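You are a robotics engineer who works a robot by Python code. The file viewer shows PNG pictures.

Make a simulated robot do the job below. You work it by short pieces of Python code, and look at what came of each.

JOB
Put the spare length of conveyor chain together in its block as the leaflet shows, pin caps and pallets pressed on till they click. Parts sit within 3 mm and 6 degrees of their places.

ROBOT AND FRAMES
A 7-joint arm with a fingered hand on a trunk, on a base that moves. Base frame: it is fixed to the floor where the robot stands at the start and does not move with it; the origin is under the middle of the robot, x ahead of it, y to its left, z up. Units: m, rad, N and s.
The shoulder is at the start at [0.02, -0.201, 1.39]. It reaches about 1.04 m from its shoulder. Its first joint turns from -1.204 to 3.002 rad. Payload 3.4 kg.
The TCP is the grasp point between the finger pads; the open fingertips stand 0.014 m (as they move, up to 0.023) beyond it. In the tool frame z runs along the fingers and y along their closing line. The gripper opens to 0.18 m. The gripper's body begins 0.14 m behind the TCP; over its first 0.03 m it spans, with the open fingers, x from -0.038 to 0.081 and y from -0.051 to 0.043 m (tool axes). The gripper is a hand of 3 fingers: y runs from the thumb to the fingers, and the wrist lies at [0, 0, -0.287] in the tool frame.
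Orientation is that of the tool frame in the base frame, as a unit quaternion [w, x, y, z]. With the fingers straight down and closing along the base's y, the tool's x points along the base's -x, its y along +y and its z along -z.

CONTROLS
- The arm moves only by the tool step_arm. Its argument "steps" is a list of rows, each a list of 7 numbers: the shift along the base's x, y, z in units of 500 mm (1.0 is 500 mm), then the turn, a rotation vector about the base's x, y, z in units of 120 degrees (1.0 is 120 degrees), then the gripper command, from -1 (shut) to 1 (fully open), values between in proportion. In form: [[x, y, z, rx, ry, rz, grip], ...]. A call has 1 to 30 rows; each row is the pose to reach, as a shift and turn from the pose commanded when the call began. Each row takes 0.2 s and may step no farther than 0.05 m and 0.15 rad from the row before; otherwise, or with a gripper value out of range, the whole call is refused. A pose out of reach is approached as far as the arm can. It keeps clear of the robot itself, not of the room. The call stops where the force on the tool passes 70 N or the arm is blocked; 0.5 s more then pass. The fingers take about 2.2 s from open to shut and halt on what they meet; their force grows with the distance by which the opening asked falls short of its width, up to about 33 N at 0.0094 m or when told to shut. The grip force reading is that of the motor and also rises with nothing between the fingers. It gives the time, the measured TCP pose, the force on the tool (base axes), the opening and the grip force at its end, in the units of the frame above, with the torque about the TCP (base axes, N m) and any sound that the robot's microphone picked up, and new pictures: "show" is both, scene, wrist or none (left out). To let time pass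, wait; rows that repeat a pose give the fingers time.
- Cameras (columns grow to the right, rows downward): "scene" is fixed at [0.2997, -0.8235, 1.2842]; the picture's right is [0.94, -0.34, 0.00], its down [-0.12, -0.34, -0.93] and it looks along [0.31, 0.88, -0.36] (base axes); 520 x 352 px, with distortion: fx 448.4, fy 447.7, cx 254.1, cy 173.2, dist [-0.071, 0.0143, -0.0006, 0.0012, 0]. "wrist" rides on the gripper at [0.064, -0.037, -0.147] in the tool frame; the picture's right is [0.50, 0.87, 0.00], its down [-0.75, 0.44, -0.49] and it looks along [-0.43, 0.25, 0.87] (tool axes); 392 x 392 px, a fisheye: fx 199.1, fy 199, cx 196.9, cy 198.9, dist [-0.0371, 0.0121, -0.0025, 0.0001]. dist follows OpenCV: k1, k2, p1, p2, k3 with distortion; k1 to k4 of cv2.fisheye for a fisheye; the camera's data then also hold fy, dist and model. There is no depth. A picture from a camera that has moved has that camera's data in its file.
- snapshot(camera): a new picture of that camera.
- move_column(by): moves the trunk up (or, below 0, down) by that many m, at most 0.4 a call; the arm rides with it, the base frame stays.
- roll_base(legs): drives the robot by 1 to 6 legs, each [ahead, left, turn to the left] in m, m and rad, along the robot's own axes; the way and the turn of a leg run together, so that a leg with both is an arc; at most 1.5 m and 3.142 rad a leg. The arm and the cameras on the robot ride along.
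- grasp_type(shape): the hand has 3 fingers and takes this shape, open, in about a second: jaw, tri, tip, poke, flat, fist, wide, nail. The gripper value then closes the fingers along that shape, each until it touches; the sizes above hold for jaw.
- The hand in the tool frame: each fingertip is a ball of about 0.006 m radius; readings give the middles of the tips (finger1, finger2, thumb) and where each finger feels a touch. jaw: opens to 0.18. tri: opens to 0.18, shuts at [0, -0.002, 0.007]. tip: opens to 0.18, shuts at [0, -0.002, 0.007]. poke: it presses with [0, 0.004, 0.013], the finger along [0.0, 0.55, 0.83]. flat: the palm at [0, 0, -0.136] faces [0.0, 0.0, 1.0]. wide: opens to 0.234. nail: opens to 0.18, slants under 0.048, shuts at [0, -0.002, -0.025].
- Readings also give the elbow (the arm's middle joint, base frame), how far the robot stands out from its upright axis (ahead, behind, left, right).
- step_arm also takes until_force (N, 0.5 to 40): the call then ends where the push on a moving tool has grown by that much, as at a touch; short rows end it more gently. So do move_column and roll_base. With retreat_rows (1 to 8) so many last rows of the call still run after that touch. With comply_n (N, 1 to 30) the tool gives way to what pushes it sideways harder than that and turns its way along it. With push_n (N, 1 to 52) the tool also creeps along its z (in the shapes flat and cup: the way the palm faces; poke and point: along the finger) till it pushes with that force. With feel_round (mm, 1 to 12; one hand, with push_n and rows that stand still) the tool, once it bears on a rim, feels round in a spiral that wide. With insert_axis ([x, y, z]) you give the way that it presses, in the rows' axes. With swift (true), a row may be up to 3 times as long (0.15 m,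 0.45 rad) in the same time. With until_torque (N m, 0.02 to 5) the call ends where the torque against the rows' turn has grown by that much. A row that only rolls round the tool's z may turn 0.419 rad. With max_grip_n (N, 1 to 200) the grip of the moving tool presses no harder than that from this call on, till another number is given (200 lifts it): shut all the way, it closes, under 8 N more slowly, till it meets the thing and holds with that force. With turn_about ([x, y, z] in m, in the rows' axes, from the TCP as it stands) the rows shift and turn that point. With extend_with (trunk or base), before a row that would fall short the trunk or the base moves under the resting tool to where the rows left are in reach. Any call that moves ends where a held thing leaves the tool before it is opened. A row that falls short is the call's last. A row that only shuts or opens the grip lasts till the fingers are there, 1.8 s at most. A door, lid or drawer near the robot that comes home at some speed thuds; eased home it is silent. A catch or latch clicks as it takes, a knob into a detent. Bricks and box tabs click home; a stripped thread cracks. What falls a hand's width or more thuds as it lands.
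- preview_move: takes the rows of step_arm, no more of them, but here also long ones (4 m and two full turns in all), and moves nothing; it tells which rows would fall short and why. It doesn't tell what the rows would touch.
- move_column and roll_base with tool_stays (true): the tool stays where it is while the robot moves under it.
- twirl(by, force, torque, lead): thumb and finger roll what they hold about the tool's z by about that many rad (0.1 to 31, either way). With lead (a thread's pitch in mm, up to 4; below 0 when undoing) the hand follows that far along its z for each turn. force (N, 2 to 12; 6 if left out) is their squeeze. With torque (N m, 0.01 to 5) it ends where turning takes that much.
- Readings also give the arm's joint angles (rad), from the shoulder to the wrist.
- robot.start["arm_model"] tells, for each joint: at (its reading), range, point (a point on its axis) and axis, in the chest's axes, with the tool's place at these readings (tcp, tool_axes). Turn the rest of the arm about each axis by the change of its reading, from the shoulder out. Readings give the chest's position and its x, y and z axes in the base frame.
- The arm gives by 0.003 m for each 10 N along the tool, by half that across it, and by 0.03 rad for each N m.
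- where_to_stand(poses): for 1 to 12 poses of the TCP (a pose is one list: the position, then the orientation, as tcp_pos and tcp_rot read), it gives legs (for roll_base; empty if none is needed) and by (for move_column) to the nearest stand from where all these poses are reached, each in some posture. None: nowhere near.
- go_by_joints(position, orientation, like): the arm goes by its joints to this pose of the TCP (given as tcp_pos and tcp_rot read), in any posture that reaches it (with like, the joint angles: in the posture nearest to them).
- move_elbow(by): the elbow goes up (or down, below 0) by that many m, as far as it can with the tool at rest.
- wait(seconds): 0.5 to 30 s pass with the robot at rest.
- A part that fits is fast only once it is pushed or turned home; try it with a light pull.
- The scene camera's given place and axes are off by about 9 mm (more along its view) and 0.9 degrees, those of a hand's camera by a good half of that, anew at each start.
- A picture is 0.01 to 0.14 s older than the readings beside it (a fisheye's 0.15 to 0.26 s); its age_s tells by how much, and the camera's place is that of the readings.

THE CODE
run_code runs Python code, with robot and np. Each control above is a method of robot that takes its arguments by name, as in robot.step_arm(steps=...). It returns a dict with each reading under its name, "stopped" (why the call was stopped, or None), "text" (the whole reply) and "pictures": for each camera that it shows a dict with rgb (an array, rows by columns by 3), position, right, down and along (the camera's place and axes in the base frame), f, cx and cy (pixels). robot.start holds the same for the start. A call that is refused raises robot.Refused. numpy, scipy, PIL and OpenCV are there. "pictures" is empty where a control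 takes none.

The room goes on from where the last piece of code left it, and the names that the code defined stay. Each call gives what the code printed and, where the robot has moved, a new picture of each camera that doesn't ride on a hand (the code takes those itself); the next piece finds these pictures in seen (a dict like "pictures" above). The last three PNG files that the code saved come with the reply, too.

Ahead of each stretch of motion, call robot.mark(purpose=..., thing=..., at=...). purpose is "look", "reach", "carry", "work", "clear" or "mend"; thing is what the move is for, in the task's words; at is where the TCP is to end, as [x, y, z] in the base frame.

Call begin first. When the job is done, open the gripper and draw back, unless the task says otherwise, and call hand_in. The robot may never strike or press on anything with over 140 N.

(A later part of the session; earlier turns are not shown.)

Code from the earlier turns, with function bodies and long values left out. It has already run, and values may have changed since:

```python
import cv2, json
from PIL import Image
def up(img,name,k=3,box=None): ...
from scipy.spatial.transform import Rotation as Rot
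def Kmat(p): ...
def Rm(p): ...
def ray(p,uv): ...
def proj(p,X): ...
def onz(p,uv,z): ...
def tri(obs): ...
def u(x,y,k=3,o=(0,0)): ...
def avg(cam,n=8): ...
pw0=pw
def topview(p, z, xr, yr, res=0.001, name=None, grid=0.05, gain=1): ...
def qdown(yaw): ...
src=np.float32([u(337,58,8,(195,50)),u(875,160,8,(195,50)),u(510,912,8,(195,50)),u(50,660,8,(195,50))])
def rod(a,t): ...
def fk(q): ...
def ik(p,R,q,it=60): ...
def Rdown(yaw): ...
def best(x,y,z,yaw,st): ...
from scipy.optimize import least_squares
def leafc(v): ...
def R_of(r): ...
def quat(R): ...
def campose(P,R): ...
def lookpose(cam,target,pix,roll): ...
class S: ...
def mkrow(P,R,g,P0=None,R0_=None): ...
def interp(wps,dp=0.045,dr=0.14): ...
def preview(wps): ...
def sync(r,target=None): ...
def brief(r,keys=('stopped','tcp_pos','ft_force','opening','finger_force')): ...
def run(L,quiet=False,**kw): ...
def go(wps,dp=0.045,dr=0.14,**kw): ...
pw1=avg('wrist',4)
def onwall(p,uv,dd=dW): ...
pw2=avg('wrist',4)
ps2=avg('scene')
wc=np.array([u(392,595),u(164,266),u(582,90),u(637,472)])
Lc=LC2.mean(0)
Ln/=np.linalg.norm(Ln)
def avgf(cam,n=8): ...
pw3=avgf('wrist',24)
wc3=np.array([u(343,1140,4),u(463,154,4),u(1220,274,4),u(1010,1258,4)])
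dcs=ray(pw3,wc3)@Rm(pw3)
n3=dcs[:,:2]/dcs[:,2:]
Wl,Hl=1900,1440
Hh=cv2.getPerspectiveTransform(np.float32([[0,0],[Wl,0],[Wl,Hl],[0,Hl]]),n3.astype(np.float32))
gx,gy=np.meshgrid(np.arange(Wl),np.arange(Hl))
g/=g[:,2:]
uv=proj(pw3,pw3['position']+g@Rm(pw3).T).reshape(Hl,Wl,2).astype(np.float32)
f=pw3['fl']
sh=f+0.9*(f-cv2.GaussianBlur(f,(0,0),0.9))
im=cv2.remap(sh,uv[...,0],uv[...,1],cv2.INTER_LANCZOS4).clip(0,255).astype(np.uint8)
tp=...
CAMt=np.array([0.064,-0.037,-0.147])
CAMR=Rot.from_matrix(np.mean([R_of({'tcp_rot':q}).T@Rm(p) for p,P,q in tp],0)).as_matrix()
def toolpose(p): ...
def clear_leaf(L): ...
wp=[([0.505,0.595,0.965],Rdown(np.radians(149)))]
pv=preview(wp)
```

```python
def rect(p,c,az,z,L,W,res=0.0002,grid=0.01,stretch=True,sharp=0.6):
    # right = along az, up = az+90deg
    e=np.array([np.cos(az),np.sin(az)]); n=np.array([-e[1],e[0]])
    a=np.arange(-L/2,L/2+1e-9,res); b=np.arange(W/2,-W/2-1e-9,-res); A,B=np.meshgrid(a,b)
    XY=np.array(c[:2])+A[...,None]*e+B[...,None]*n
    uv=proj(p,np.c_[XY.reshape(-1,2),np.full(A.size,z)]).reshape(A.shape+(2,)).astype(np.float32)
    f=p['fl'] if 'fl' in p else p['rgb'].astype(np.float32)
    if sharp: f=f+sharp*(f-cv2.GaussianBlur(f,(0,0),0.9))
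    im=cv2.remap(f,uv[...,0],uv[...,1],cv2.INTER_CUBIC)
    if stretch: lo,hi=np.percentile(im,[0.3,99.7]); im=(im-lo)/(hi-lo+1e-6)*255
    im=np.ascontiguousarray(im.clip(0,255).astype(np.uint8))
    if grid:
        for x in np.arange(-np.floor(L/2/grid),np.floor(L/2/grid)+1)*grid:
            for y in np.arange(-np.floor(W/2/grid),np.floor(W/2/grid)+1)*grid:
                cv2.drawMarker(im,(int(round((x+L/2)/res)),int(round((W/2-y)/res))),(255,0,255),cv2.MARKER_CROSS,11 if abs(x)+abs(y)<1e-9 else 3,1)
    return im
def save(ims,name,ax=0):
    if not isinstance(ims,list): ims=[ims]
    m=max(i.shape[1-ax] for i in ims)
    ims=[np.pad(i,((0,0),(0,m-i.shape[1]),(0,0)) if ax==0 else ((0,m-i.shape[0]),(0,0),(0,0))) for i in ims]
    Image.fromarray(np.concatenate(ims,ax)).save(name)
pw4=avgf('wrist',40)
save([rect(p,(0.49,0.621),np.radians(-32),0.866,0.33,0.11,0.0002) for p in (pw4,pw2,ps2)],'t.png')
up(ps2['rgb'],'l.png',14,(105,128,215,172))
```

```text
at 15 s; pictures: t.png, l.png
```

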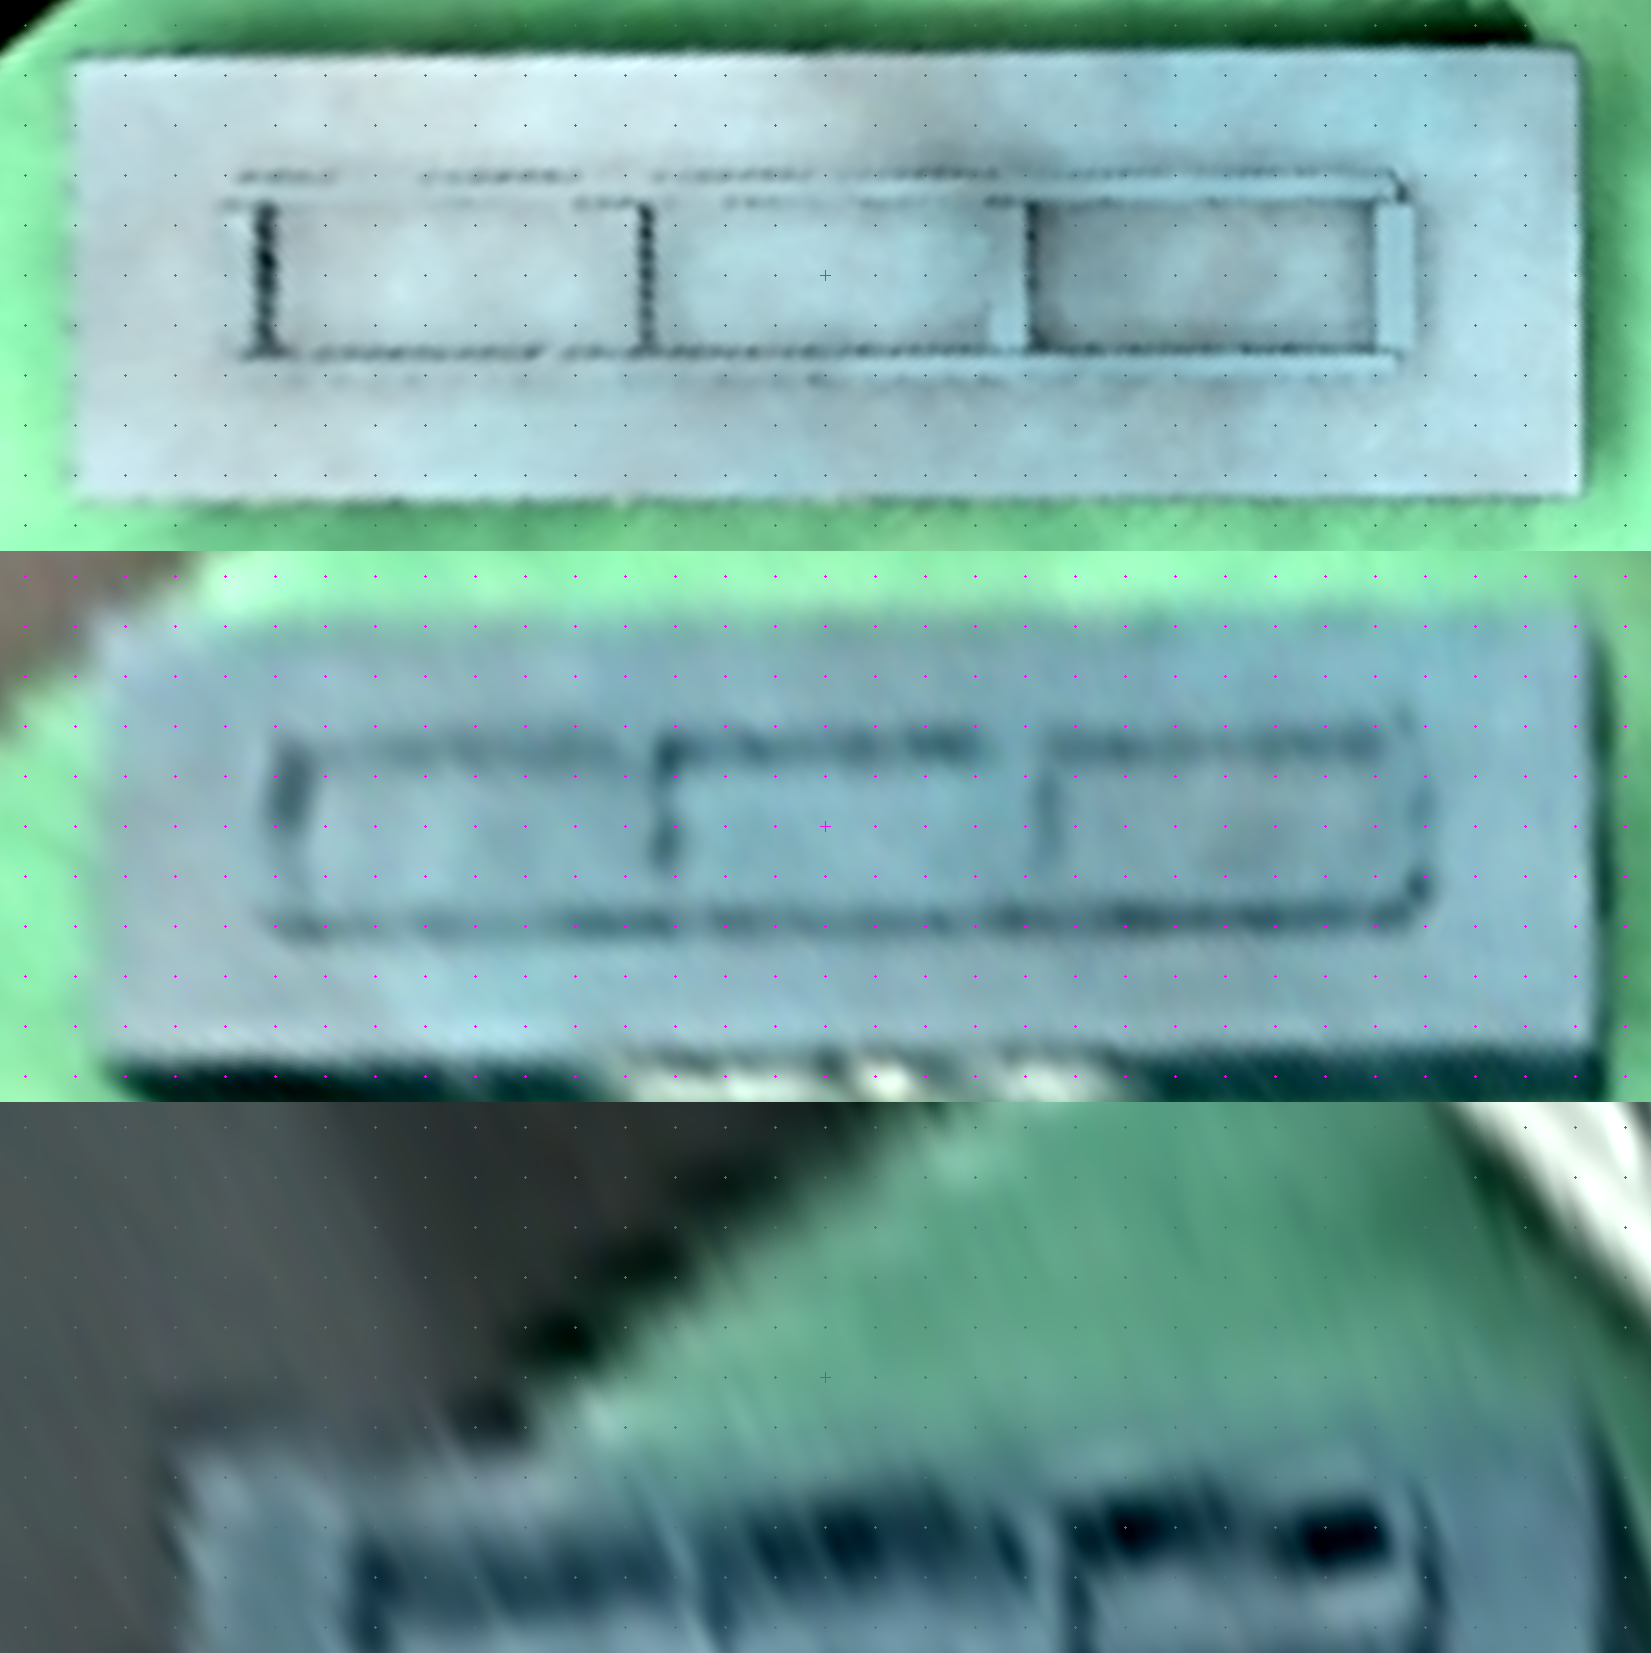

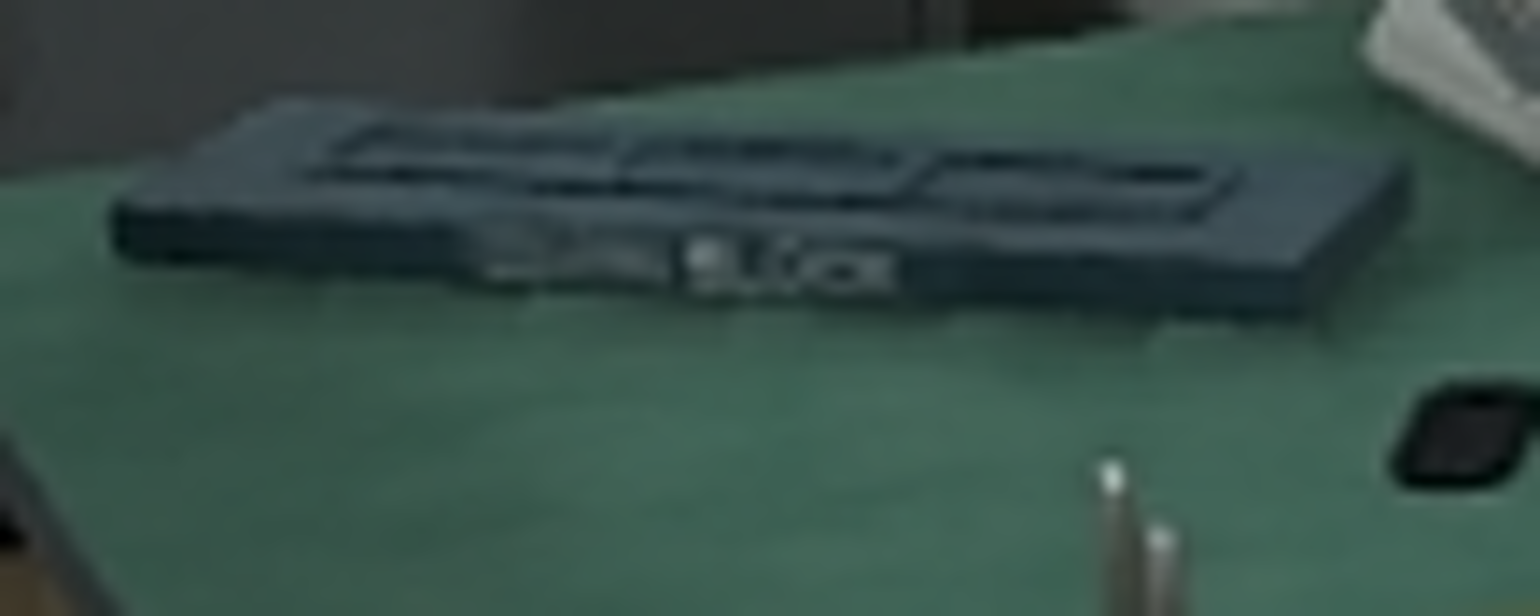

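```python
PICS={'s':ps2,'0':pw0,'1':pw1,'2':pw2,'3':pw3,'4':pw4}
OBS={ # name: {pic:(u,v)}
'B1':{'4':u(838,198,4),'2':u(663,395),'s':u(1410,160,14,(105,128))},
'B2':{'4':u(1077,358,4),'2':u(720,360),'s':u(1305,265,14,(105,128))},
'B3':{'4':u(640,996,4),'2':u(910,594),'s':u(110,205,14,(105,128))},
'B4':{'4':u(458,912,4),'s':u(280,98,14,(105,128))},
'k3a':{'4':u(1253,325,4),'2':u(711,267),'3':u(1427,653,4)},
'k3b':{'4':u(1324,384,4),'2':u(737,236),'3':u(1494,560,4)},
's1a':{'4':u(1469,293,4),'2':u(663,114),'3':u(1359,303,4)},
's1b':{'4':u(1446,359,4),'2':u(711,144),'3':u(1443,348,4)},
'LTL':{'s':tuple(src[0]),'2':tuple(wc[0]),'3':tuple(wc3[0])},
'LTR':{'s':tuple(src[1]),'2':tuple(wc[1]),'3':tuple(wc3[1]),'1':u(872,913)},
'LBR':{'s':tuple(src[2]),'2':tuple(wc[2]),'3':tuple(wc3[2])},
'LBL':{'s':u(1365,50,14,(105,128)),'2':tuple(wc[3]),'3':tuple(wc3[3]),'4':u(408,201,4)},
'TC':{'s':u(287,428),'2':u(927,637),'4':u(505,1046,4),'0':u(1152,779)},
'wh1':{'s':u(604,843),'0':u(709,616),'1':u(1011,349)},
'wh2':{'s':u(557,683),'0':u(859,716),'1':u(1113,551)},
'wh3':{'s':u(1040,866),'0':u(474,737),'1':u(722,375)},
'wh4':{'s':u(1186,814),'0':u(448,804),'1':u(676,437)},
'red1':{'s':u(716,858),'0':u(641,651),'1':u(927,351)},
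'red2':{'s':u(606,643),'0':u(865,766),'1':u(1091,607)},
'blue1':{'s':u(826,624),'0':u(743,847),'1':u(943,616)},
'blue2':{'s':u(1269,664),'0':u(507,912),'1':u(696,570)},
'k1':{'s':u(838,710),'0':u(686,795),'1':u(913,529)},
'k2':{'s':u(1175,720),'0':u(517,864),'1':u(723,524)},
}
def tile(p,uv,r=9,k=9):
    f=p['fl'] if 'fl' in p else p['rgb'].astype(np.float32)
    g=(np.arange((2*r)*k)+.5)/k-r; X,Y=np.meshgrid(g+uv[0],g+uv[1])
    im=cv2.remap(f,X.astype(np.float32),Y.astype(np.float32),cv2.INTER_CUBIC); lo,hi=np.percentile(im,[0.3,99.7]); im=np.ascontiguousarray(((im-lo)/(hi-lo+1e-6)*255).clip(0,255).astype(np.uint8))
    cv2.drawMarker(im,(r*k,r*k),(255,0,255),cv2.MARKER_CROSS,9,1); return im
def sheet(items,name,cols=10):
    T=[]
    for lab,p,uv in items:
        t=tile(p,uv); cv2.putText(t,lab,(2,12),0,0.45,(255,255,0),1); T.append(t)
    while len(T)%cols: T.append(np.zeros_like(T[0]))
    save([np.concatenate(T[i:i+cols],1) for i in range(0,len(T),cols)],name)
sheet([(n+':'+k,PICS[k],uv) for n in OBS for k,uv in OBS[n].items()],'t.png')
```

```text
at 15 s; pictures: t.png
```

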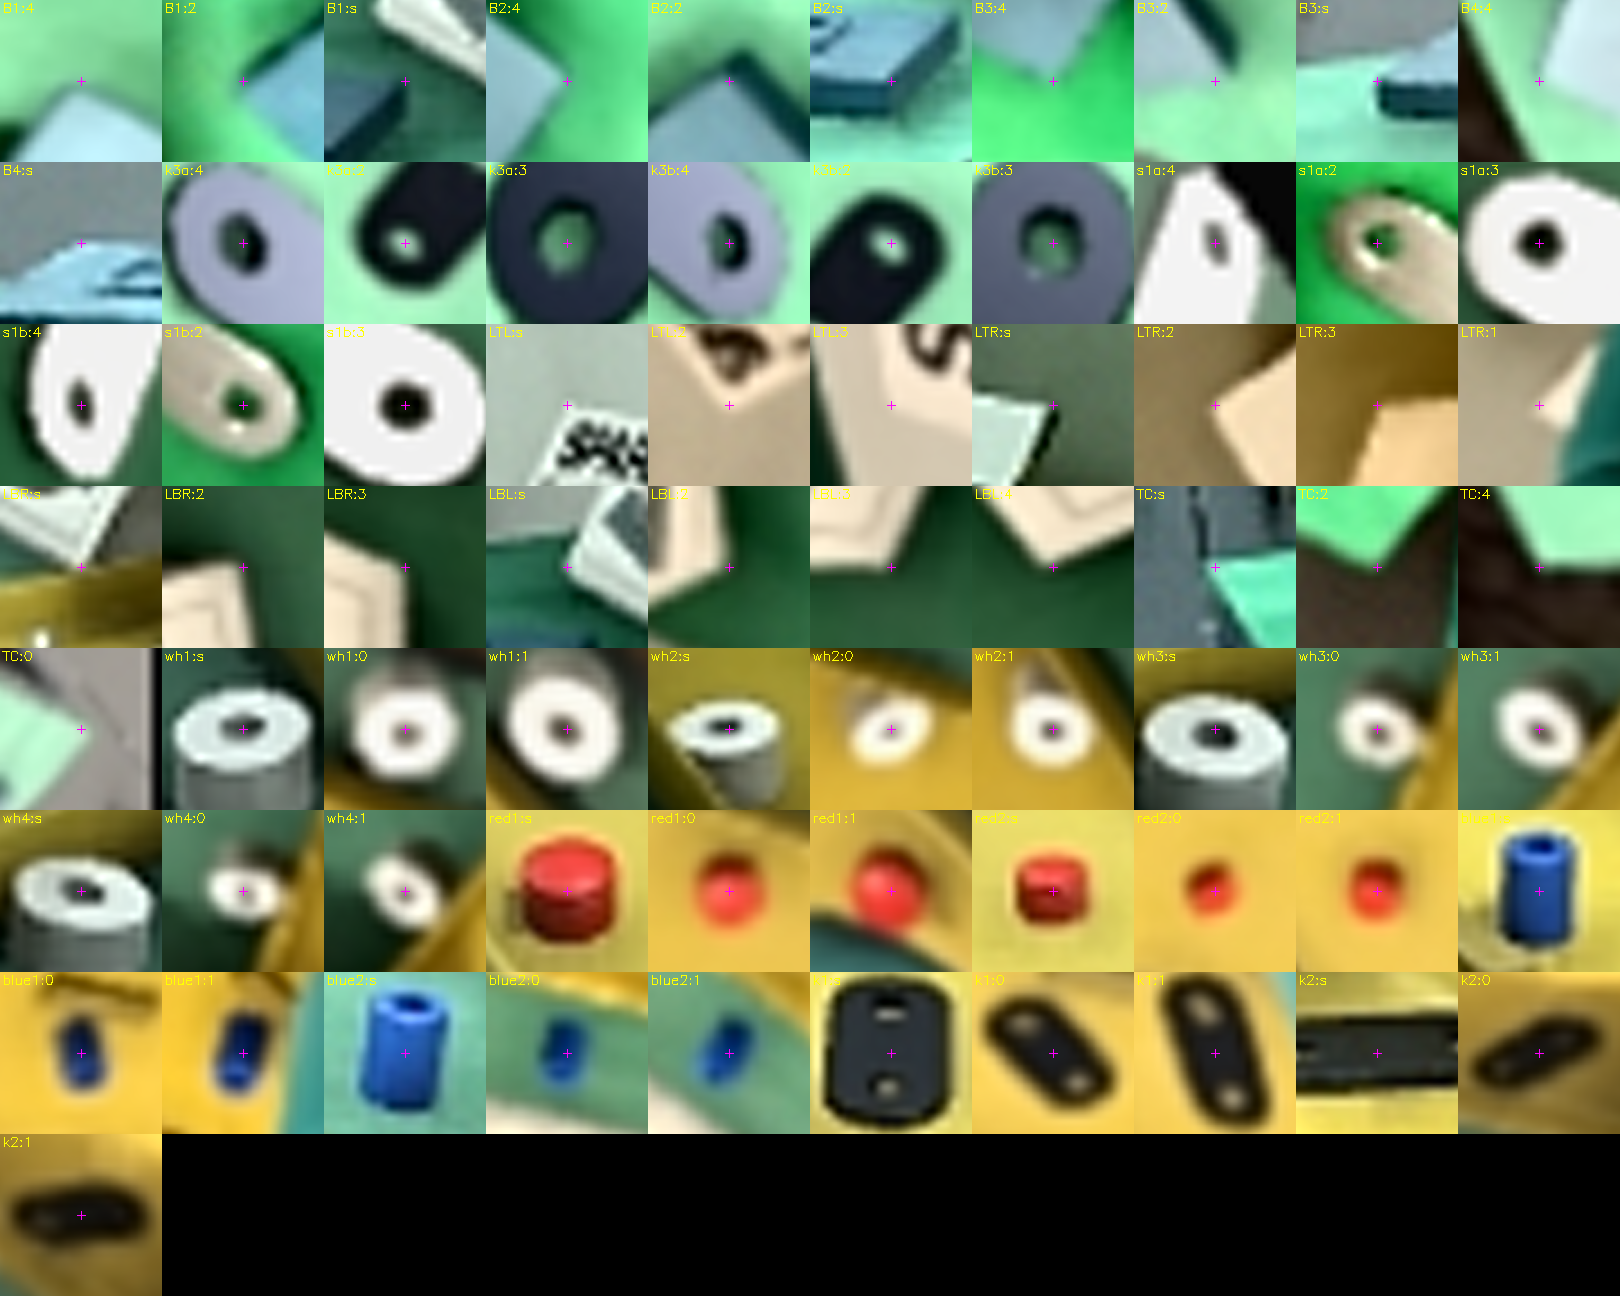

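```python
def nudge(n,k,dx,dy): OBS[n][k]=(OBS[n][k][0]+dx/9,OBS[n][k][1]+dy/9)
nudge('B1','4',0,4); nudge('B3','4',0,-3); nudge('LTL','3',-8,4); nudge('LTR','3',0,-3); nudge('TC','0',6,0); nudge('LBL','4',-5,0); nudge('wh1','0',0,4); nudge('wh1','s',0,-2); nudge('wh2','s',-4,-2); nudge('wh3','s',0,5); nudge('wh3','0',0,3); nudge('k3a','3',0,-4); nudge('k3b','3',0,-3); nudge('k1','0',-3,0); nudge('LTR','s',-3,0)
class CAL: pass
CAL.he=np.zeros(6); CAL.sc=np.zeros(6)
def mkcam(p,pos,M):
    q=dict(p); q['position']=pos; q['right'],q['down'],q['along']=M.T; return q
def wcam(p,he=None,d=None,pose=None):
    he=CAL.he if he is None else he
    P,R=toolpose(p) if pose is None else pose
    if d is not None: P=P+d[:3]; R=Rot.from_rotvec(d[3:]).as_matrix()@R
    return mkcam(p,P+R@(CAMt+he[:3]),R@Rot.from_rotvec(he[3:]).as_matrix()@CAMR)
def scam(p,sc=None):
    sc=CAL.sc if sc is None else sc
    return mkcam(p,p['position']+sc[:3],Rot.from_rotvec(sc[3:]).as_matrix()@Rot.from_matrix(Rm(p)).as_matrix())
SAMEZ=[['B1','B2','B3','B4'],['k3a','k3b','s1a','s1b'],['wh1','wh3','wh4'],['LTL','LTR'],['LBL','LBR'],['red1','red2'],['k1','k2']]
def BA(verbose=True):
    names=list(OBS); wk=[k for k in PICS if k!='s']
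    X0=np.array([tri([((scam(PICS[k]) if k=='s' else wcam(PICS[k])),uv) for k,uv in OBS[n].items()])[0] for n in names])
    idx={k:[i for i,n in enumerate(names) if k in OBS[n]] for k in PICS}; uvs={k:np.array([OBS[names[i]][k] for i in idx[k]]) for k in PICS}
    def f(v,det=False):
        he,sc=v[:6],v[6:12]; D=v[12:12+6*len(wk)].reshape(-1,6); X=v[12+6*len(wk):].reshape(-1,3); out=[]; dd={}
        for k in PICS:
            if not idx[k]: continue
            c=scam(PICS[k],sc) if k=='s' else wcam(PICS[k],he,D[wk.index(k)])
            e=proj(c,X[idx[k]])-uvs[k]; dd[k]=e; out.append(e.ravel()/0.3)
        out+= [he/([0.004]*3+[0.007]*3),sc/([0.008]*3+[0.012]*3),(D/([0.0008]*3+[0.0015]*3)).ravel()]
        for g in SAMEZ:
            z=X[[names.index(n) for n in g],2]; out.append((z-z.mean())/0.0003)
        return dd if det else np.concatenate(out)
    r=least_squares(f,np.r_[CAL.he,CAL.sc,np.zeros(6*len(wk)),X0.ravel()],loss='soft_l1',f_scale=2,x_scale=0.001)
    v=r.x; CAL.he,CAL.sc=v[:6],v[6:12]; CAL.D=dict(zip(wk,v[12:12+6*len(wk)].reshape(-1,6))); CAL.X=dict(zip(names,v[12+6*len(wk):].reshape(-1,3)))
    sd=np.sqrt(np.diag(np.linalg.inv(r.jac.T@r.jac)))
    print('he',v[:6]*1000,'\n sd',sd[:6]*1000,'\nsc',v[6:12]*1000,'\n sd',sd[6:12]*1000)
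    dd=f(v,True)
    for k in dd: print(k,'rms %.2f'%np.sqrt((dd[k]**2).mean()),(CAL.D[k]*1000).round(1) if k!='s' else '',[(names[i],e.round(1)) for i,e in zip(idx[k],dd[k]) if np.abs(e).max()>0.8])
    if verbose:
        for n in names: print(n,CAL.X[n])
BA()
X=CAL.X; print(np.linalg.norm(X['k3a']-X['k3b']),np.linalg.norm(X['s1a']-X['s1b']),np.linalg.norm(X['B1']-X['B4']),np.linalg.norm(X['B2']-X['B3']),np.linalg.norm(X['B1']-X['B2']))
c=wcam(pw4); P,R=toolpose(pw4); im=cv2.resize(pw4['rgb'],None,fx=4,fy=4,interpolation=cv2.INTER_CUBIC)
for t in S.last['fingertips']:
    for cc,col in((c,(255,0,0)),(pw4,(255,255,0))):
        uv=proj(cc,P+R@np.array(t)); cv2.circle(im,tuple(int(round(a*4+1.5)) for a in uv),27,col,1)
Image.fromarray(im[400:1250,200:1400]).save('w.png')
```

```text
he [ 0.7559  4.4932  2.8524 -2.3471 -6.6359  2.4065] 
 sd [1.0277 1.026  1.0309 1.6597 1.6415 1.6787] 
sc [-13.338  -10.8513   5.5621  11.9256   3.9772 -15.1327] 
 sd [2.1128 3.7517 2.5395 1.4168 1.8072 1.8725]
s rms 0.22  []
0 rms 0.15 [-0.2  0.9 -0.   0.1  0.4 -0.3] []
1 rms 0.15 [ 0.8 -0.7  0.2  0.4 -0.8 -0.3] []
2 rms 0.38 [-0.4 -0.4 -0.2 -0.2 -0.8  0.1] [('B3', array([ 1.1, -0.4]))]
3 rms 0.11 [-0.2  0.2  0.1  0.4  0.4 -0.8] []
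4 rms 0.13 [ 0.1  0.2 -0.1  0.1  0.4  0.8] []
B1 [0.6362 0.5749 0.8698]
B2 [0.5904 0.5028 0.87  ]
B3 [0.3413 0.6588 0.87  ]
B4 [0.3855 0.7313 0.8701]
k3a [0.6146 0.4304 0.8571]
k3b [0.5995 0.3961 0.8571]
s1a [0.6614 0.3141 0.8573]
s1b [0.627  0.3285 0.8573]
LTL [0.8054 0.7345 1.1159]
LTR [0.8698 0.328  1.1158]
LBR [0.7224 0.3048 0.8601]
LBL [0.6582 0.7131 0.86  ]
TC [0.2834 0.7409 0.8522]
wh1 [ 0.417  -0.2307  0.8749]
wh2 [ 0.4315 -0.0449  0.8784]
wh3 [ 0.6227 -0.3355  0.8749]
wh4 [ 0.7243 -0.3221  0.8749]
red1 [ 0.4723 -0.2563  0.8679]
red2 [0.4827 0.0244 0.8678]
blue1 [ 0.638  -0.0154  0.8732]
blue2 [ 0.9022 -0.1794  0.8683]
k1 [ 0.6019 -0.1212  0.8633]
k2 [ 0.7983 -0.2138  0.8633]
0.037493737076627065 0.03731281439082569 0.2955520562305402 0.29395100220901865 0.08543596970482228
at 15 s; pictures: w.png
```

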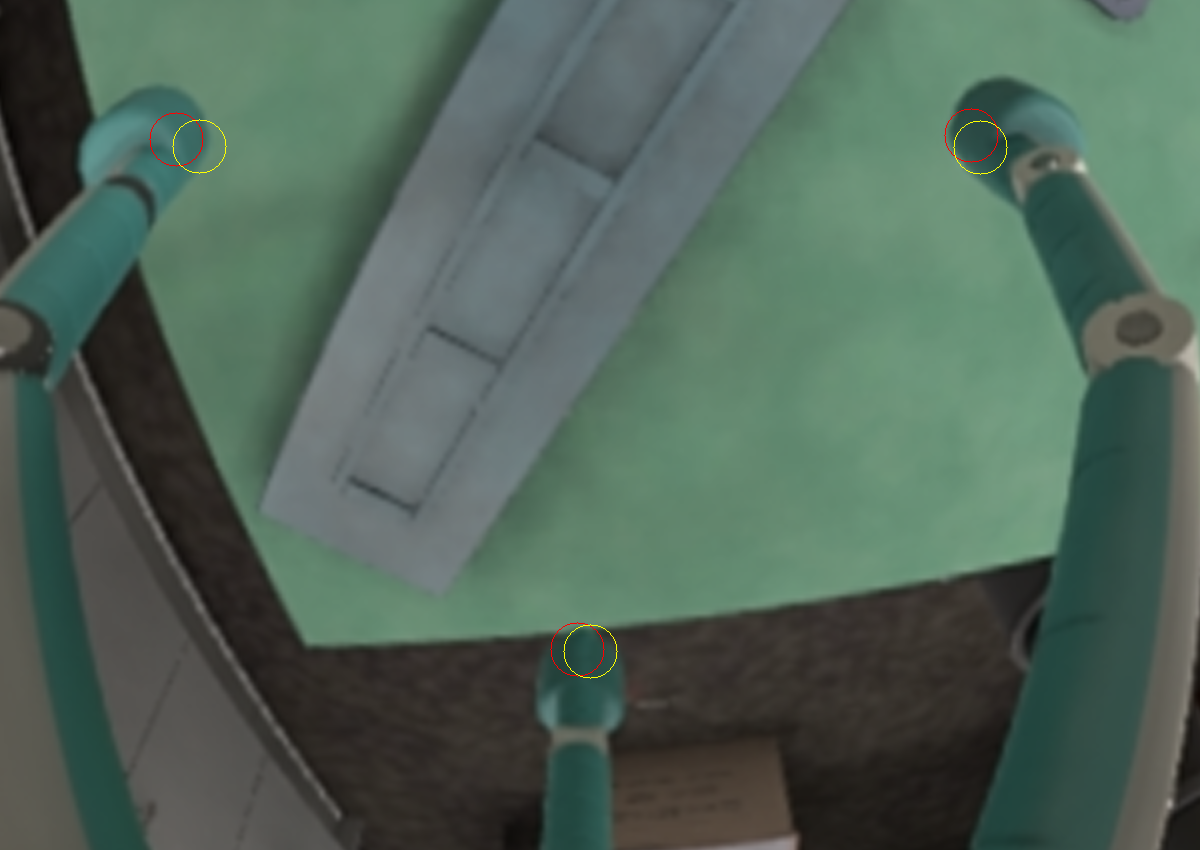

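```python
def G(o): return o/0.18*2-1
c2=wcam(pw2,d=CAL.D['2']); c4=wcam(pw4,d=CAL.D['4']); cs=scam(ps2)
print(tri([(c2,u(897,177)),(cs,u(1112,468,14,(105,128))),(c4,u(1516,674,4))]),tri([(c2,u(913,110)),(cs,u(1160,530,14,(105,128))),(c4,u(1556,678,4))]))
save([rect(c,(0.51,0.275),np.radians(90),0.857,0.12,0.08,0.0002) for c in (c2,c4)],'t.png')
wp=[([0.512,0.277,0.945],Rdown(np.radians(90)),G(0.09))]
pv=preview(wp); print(pv['text'])
robot.mark(purpose='reach',thing='first steel pin link',at=[0.512,0.277,0.87])
r=robot.grasp_type(shape='nail'); S.last=r; print(r['fingertips'],r['opening'])
r=go(wp); print(r['text'])
pw5=avgf('wrist',12); up(pw5['rgb'],'w.png',4)
```

```text
(array([0.506 , 0.2938, 0.8988]), [0.3, 1.6, 1.4]) (array([0.5069, 0.2537, 0.8976]), [2.4, 2.8, 1.8])
every row is in reach
fingertips at the last pose, as now bent (base frame): [[0.463, 0.194, 0.94], [0.463, 0.36, 0.941], [0.607, 0.277, 0.94]]
[[0.0828, 0.048, 0.007], [-0.0827, 0.0481, 0.0064], [0.0, -0.0957, 0.0076]] 0.1796
{'stopped': None, 'tcp_pos': [0.5115, 0.2788, 0.9475], 'ft_force': [-0.3, 0.6, 0.3], 'opening': 0.0712, 'finger_force': 0.1}
   joints allow a turn about the tool's z of : [1.222, -4.538]
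time: 17.6
tcp_pos: [0.5115, 0.2788, 0.9475]
tcp_rot: [-0.001, -0.706, 0.709, 0.001]
ft_force: [-0.3, 0.6, 0.3]
ft_torque: [0.02, -0.01, 0.02]
opening: 0.0712
finger_force: 0.1
shape: nail
fingertips: [[0.0335, 0.0201, 0.0048], [-0.0332, 0.02, 0.0053], [0.0, -0.0422, 0.0061]]
joint angles: [1.393, 1.449, -1.6, 2.005, -1.686, 1.388, 1.707]
elbow: [0.5842, -0.0621, 1.3075]
joints allow a turn about the tool's z of: [1.222, -4.538]
trunk travel left (down, up): [-0.426, 0.117]
robot x, y, heading: [0.02, 0.0889, 1.131]
stands out: [0.463, 0.277, 0.26, 0.658]
chest position: [0.0283, 0.0926, 1.3211]
chest axes: [[0.4205, 0.9072, -0.0101], [-0.9072, 0.4206, 0.006], [0.0097, 0.0066, 0.9999]]
at 18 s; pictures: scene, t.png, w.png
```

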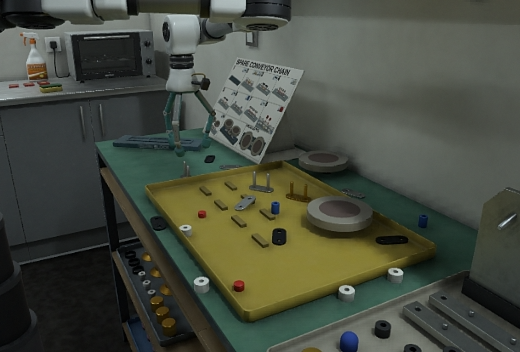

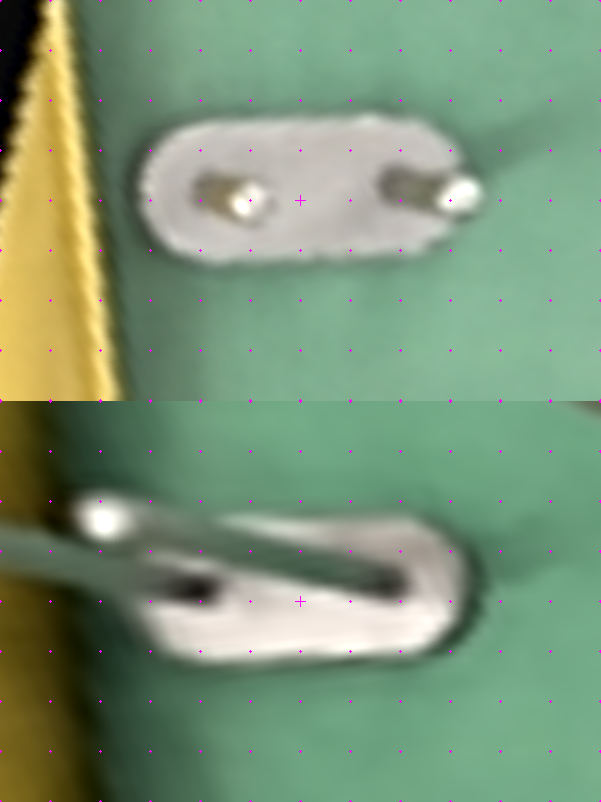

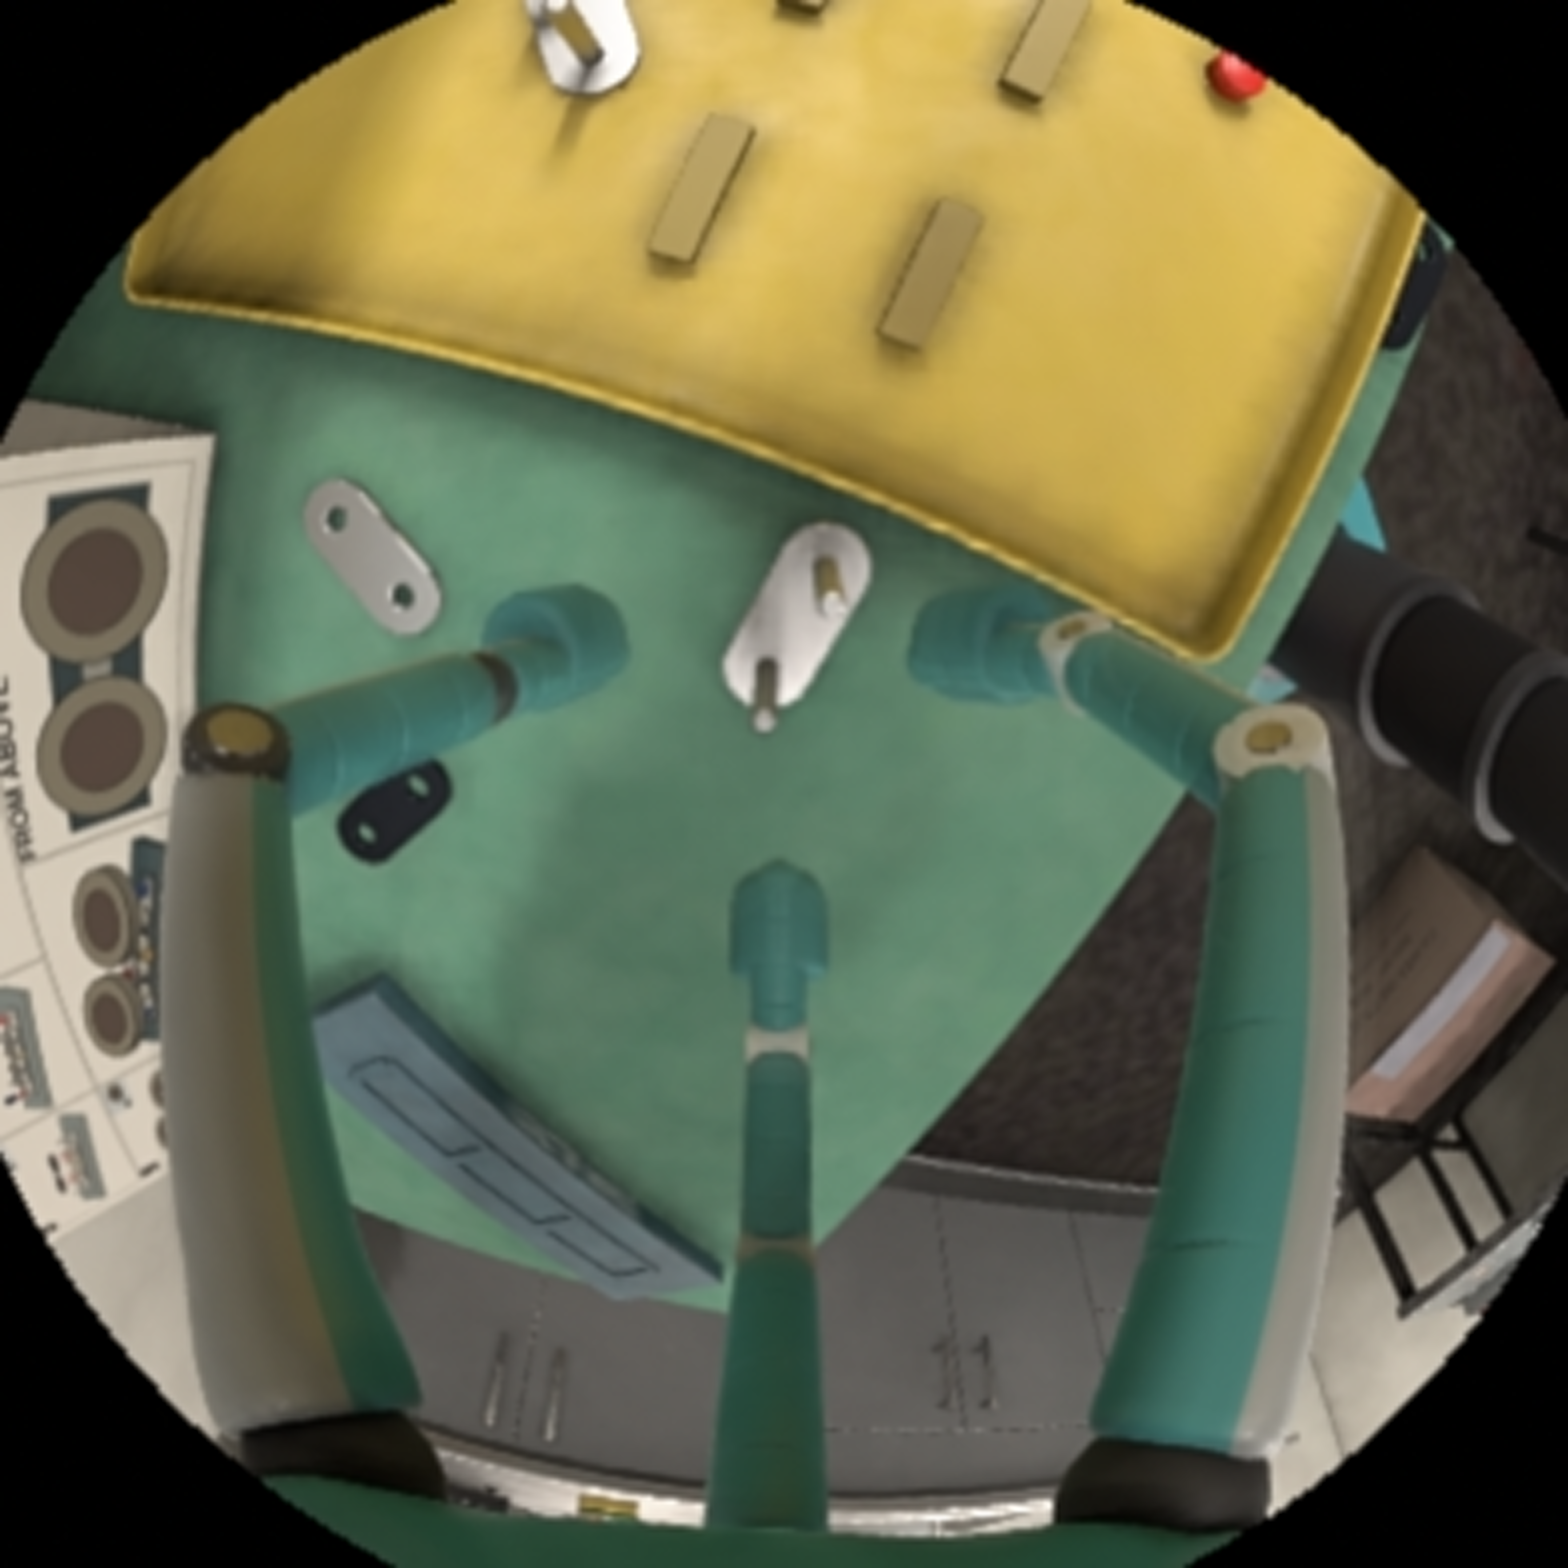

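```python
from scipy.ndimage import map_coordinates
def FL(p): return p['fl'] if 'fl' in p else p['rgb'].astype(np.float32)
def sample(p,uv):
    f=FL(p); sh=uv.shape[:-1]; q=uv.reshape(-1,2)
    if '_sp' not in p or p['_sp'][0] is not f:
        from scipy.ndimage import spline_filter
        p['_sp']=(f,[spline_filter(f[...,c].astype(float),3) for c in range(3)])
    return np.stack([map_coordinates(p['_sp'][1][c],[q[:,1],q[:,0]],order=3,prefilter=False,mode='nearest') for c in range(3)],-1).reshape(sh+(3,))
def norm2d(c,X,N):
    uv=proj(c,X); T=np.cross(N,[0,0,1.]); bad=np.linalg.norm(T,axis=1)<1e-6
    t=proj(c,X+T*1e-4)-uv; n=np.c_[t[:,1],-t[:,0]]; n/=np.linalg.norm(n,axis=1)[:,None]+1e-12
    s=np.sign(((proj(c,X+N*1e-4)-uv)*n).sum(1)); return uv,n*s[:,None]
def findedge(c,uv,n,win,feat=None,pol=0):
    s=np.arange(-win-0.6,win+0.61,0.1); prof=sample(c,uv[:,None]+s[None,:,None]*n[:,None])
    if feat is not None: prof=feat(prof)[...,None]
    d=(prof[:,10:]-prof[:,:-10]); sm=s[5:-5]
    g=np.linalg.norm(d,axis=-1) if (feat is None or np.all(pol==0)) else np.maximum(d[...,0]*np.reshape(pol,(-1,1)),0)
    pk=np.zeros_like(g,bool); pk[:,1:-1]=(g[:,1:-1]>=g[:,:-2])&(g[:,1:-1]>g[:,2:])
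    sc=g*pk*np.exp(-0.5*(sm/win)**2); i=sc.argmax(1); ar=np.arange(len(i)); ok=sc[ar,i]>0; i=i.clip(1,len(sm)-2)
    a,b,cc=g[ar,i-1],g[ar,i],g[ar,i+1]; off=0.5*(a-cc)/np.minimum(a-2*b+cc,-1e-9)
    return sm[i]+0.1*off.clip(-1,1),b*ok
def fit(c,model,v0,sig,wins=(3,2,1.2,1.0),feat=None,mask=None,ming=6,show=None,bias0=0.0,bsig=0.3):
    # model(v)->X,N(outward),pol ; sig: prior sd (0 = fixed)
    v0=np.array(v0,float); sig=np.array(sig,float); fr=sig>0; v=v0.copy(); b=bias0
    for win in wins:
        X,N,pol=model(v); uv,n=norm2d(c,X,N); uv=uv+b*n
        off,g=findedge(c,uv,n,win,feat,pol); ok=(g>ming)&(np.hypot(uv[:,0]-196,uv[:,1]-196)<215 if c['model']=='fisheye' else True)&(uv.min(1)>2)&(uv[:,0]<FL(c).shape[1]-3)&(uv[:,1]<FL(c).shape[0]-3)
        if mask is not None: ok&=mask(uv,X)
        E=uv+off[:,None]*n; wt=np.minimum(1,g/np.percentile(g[ok],40))[ok]
        def f(x):
            vv=v.copy(); vv[fr]=v0[fr]+x[:-1]*sig[fr]
            return np.r_[(((proj(c,model(vv)[0])-E)*n).sum(1)+x[-1])[ok]*wt/0.25,x[:-1]*1.0,(x[-1]-bias0)/bsig]
        r=least_squares(f,np.r_[(v-v0)[fr]/sig[fr],b],loss='cauchy',f_scale=1.0+win*0.5 if win>1.3 else 1.0)
        v[fr]=v0[fr]+r.x[:-1]*sig[fr]; b=r.x[-1]
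    res=(((proj(c,model(v)[0])-E)*n).sum(1)+b)
    info=dict(n=int(ok.sum()),N=len(ok),med=round(float(np.median(np.abs(res[ok]))),2),inl=round(float((np.abs(res[ok])<0.5).mean()),2),bias=round(float(b),2))
    if show is not None:
        uv=proj(c,model(v)[0]); lo=np.floor(uv.min(0)-8).astype(int); hi=np.ceil(uv.max(0)+8).astype(int); k=int(max(2,min(14,700//(hi-lo).max())))
        gx,gy=np.meshgrid((np.arange((hi[0]-lo[0])*k)+.5)/k-.5+lo[0],(np.arange((hi[1]-lo[1])*k)+.5)/k-.5+lo[1])
        im=cv2.remap(FL(c),gx.astype(np.float32),gy.astype(np.float32),cv2.INTER_CUBIC); l,h=np.percentile(im,[0.2,99.8]); im=np.ascontiguousarray((255*((im-l)/(h-l)).clip(0,1)**0.8).astype(np.uint8))
        for q,o,rr in zip(uv,ok,res): cv2.circle(im,tuple(np.round((q-lo+.5)*k-.5).astype(int).tolist()),1,((255,0,255) if abs(rr)<0.5 else (255,60,0)) if o else (0,120,255),-1)
        show.append(im)
    return v,info
class DIM: pitch=0.0376; hw=0.0139; th=0.004; pin=0.0035; hk=0.0048; hs=0.0045
def stad(pitch,hw,n=18,m=10):
    a=np.linspace(-np.pi/2,np.pi/2,n); s=np.linspace(-0.5,0.5,m+2)[1:-1]*pitch
    P=np.r_[np.c_[pitch/2+hw*np.cos(a),hw*np.sin(a)],np.c_[-s,np.full(m,hw)],np.c_[-pitch/2-hw*np.cos(a),-hw*np.sin(a)],np.c_[s,np.full(m,-hw)]]
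    N=np.r_[np.c_[np.cos(a),np.sin(a)],np.tile([0,1.],(m,1)),np.c_[-np.cos(a),-np.sin(a)],np.tile([0,-1.],(m,1))]
    return P,N
def platemodel(c,w,hole=None,pol=0,wh=None):
    # v=[x,y,ztop,yaw,tiltx(about long),tilty,pitch,hw,holer]
    def m(v):
        P,N=stad(v[6],v[7]); W=np.full(len(P),w)
        if hole:
            a=np.arange(14)/14*2*np.pi; U=np.c_[np.cos(a),np.sin(a)]
            for s in(-1,1): P=np.r_[P,U*v[8]+[s*v[6]/2,0]]; N=np.r_[N,-U]; W=np.r_[W,np.full(14,w if wh is None else wh)]
        R=rod([0,0,1.],v[3])@rod([1.,0,0],v[4])@rod([0,1.,0],v[5])
        X=np.c_[P,np.zeros(len(P))]@R.T+v[:3]; N3=np.c_[N,np.zeros(len(P))]@R.T
        d=c['position']-X; vis=(N3*d).sum(1)>0
        X=X-(vis*W*DIM.th)[:,None]*R[:,2]
        return X,N3,np.full(len(X),pol)
    return m
lum=lambda p:p.mean(-1)
def holes(v):
    R=rod([0,0,1.],v[3])@rod([1.,0,0],v[4])@rod([0,1.,0],v[5]); return np.array([v[:3]-R[:,0]*v[6]/2,v[:3]+R[:,0]*v[6]/2])
PICS['5']=pw5; SH=[]
def v_from(a,b,hr): return [*((a+b)/2),np.arctan2(*(b-a)[1::-1]),0,0,DIM.pitch,DIM.hw,hr]
for nm,(na,nb),w,pol,hr in (('k3',('k3a','k3b'),0.0,0,DIM.hk),('s1',('s1a','s1b'),0.0,0,DIM.hs)):
    for k in '2345':
        c=wcam(PICS[k],d=CAL.D.get(k)); dark=(nm=='k3' and k in '235')
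        v,i=fit(c,platemodel(c,0.9 if dark else 0.1,True,0),v_from(CAL.X[na],CAL.X[nb],hr),[.003,.003,0,.05,0,0,.001,.001,.001],show=SH)
        print(nm,k,v,i); h=proj(c,holes(v)); OBS[na][k]=tuple(h[0]); OBS[nb][k]=tuple(h[1])
c=wcam(pw5); v,i=fit(c,platemodel(c,0.1),[0.508,0.276,0.857,np.radians(91),0,0,DIM.pitch,DIM.hw,0],[.003,.003,0,.05,0,0,.001,.001,0],show=SH); print(v,i)
SH=[cv2.resize(s,None,fx=.6,fy=.6,interpolation=cv2.INTER_AREA) for s in SH]
def grid(SH,name,cols=3):
    rows=[]
    for i in range(0,len(SH),cols):
        r=SH[i:i+cols]; m=max(x.shape[0] for x in r); rows.append(np.concatenate([np.pad(x,((0,m-x.shape[0]),(0,4),(0,0))) for x in r],1))
    save(rows,name)
grid(SH,'t.png',4)
```

```text
k3 2 [ 0.6076  0.414   0.8571 -1.9915  0.      0.      0.0368  0.0138  0.004 ] {'n': 84, 'N': 84, 'med': 0.08, 'inl': 1.0, 'bias': -0.22}
k3 3 [ 0.6071  0.4135  0.8571 -1.9987  0.      0.      0.037   0.014   0.0041] {'n': 82, 'N': 84, 'med': 0.1, 'inl': 0.91, 'bias': -0.04}
k3 4 [ 0.607   0.4132  0.8571 -1.9939  0.      0.      0.0372  0.013   0.0049] {'n': 84, 'N': 84, 'med': 0.13, 'inl': 0.83, 'bias': 0.07}
k3 5 [ 0.6061  0.4101  0.8571 -1.9996  0.      0.      0.037   0.0135  0.0043] {'n': 82, 'N': 84, 'med': 0.08, 'inl': 0.94, 'bias': -0.1}
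s1 2 [0.6441 0.3216 0.8573 2.7302 0.     0.     0.0367 0.013  0.0047] {'n': 84, 'N': 84, 'med': 0.12, 'inl': 0.93, 'bias': 0.09}
s1 3 [0.6443 0.3214 0.8573 2.7377 0.     0.     0.0369 0.0138 0.0042] {'n': 84, 'N': 84, 'med': 0.08, 'inl': 1.0, 'bias': 0.01}
s1 4 [0.6441 0.3207 0.8573 2.7245 0.     0.     0.037  0.0139 0.0044] {'n': 77, 'N': 84, 'med': 0.07, 'inl': 0.99, 'bias': 0.14}
s1 5 [0.6427 0.3177 0.8573 2.7376 0.     0.     0.0367 0.0135 0.0042] {'n': 84, 'N': 84, 'med': 0.11, 'inl': 1.0, 'bias': 0.06}
[0.5064 0.2727 0.857  1.5994 0.     0.     0.0373 0.0138 0.    ] {'n': 56, 'N': 56, 'med': 0.1, 'inl': 0.96, 'bias': -0.01}
at 18 s; pictures: t.png
```

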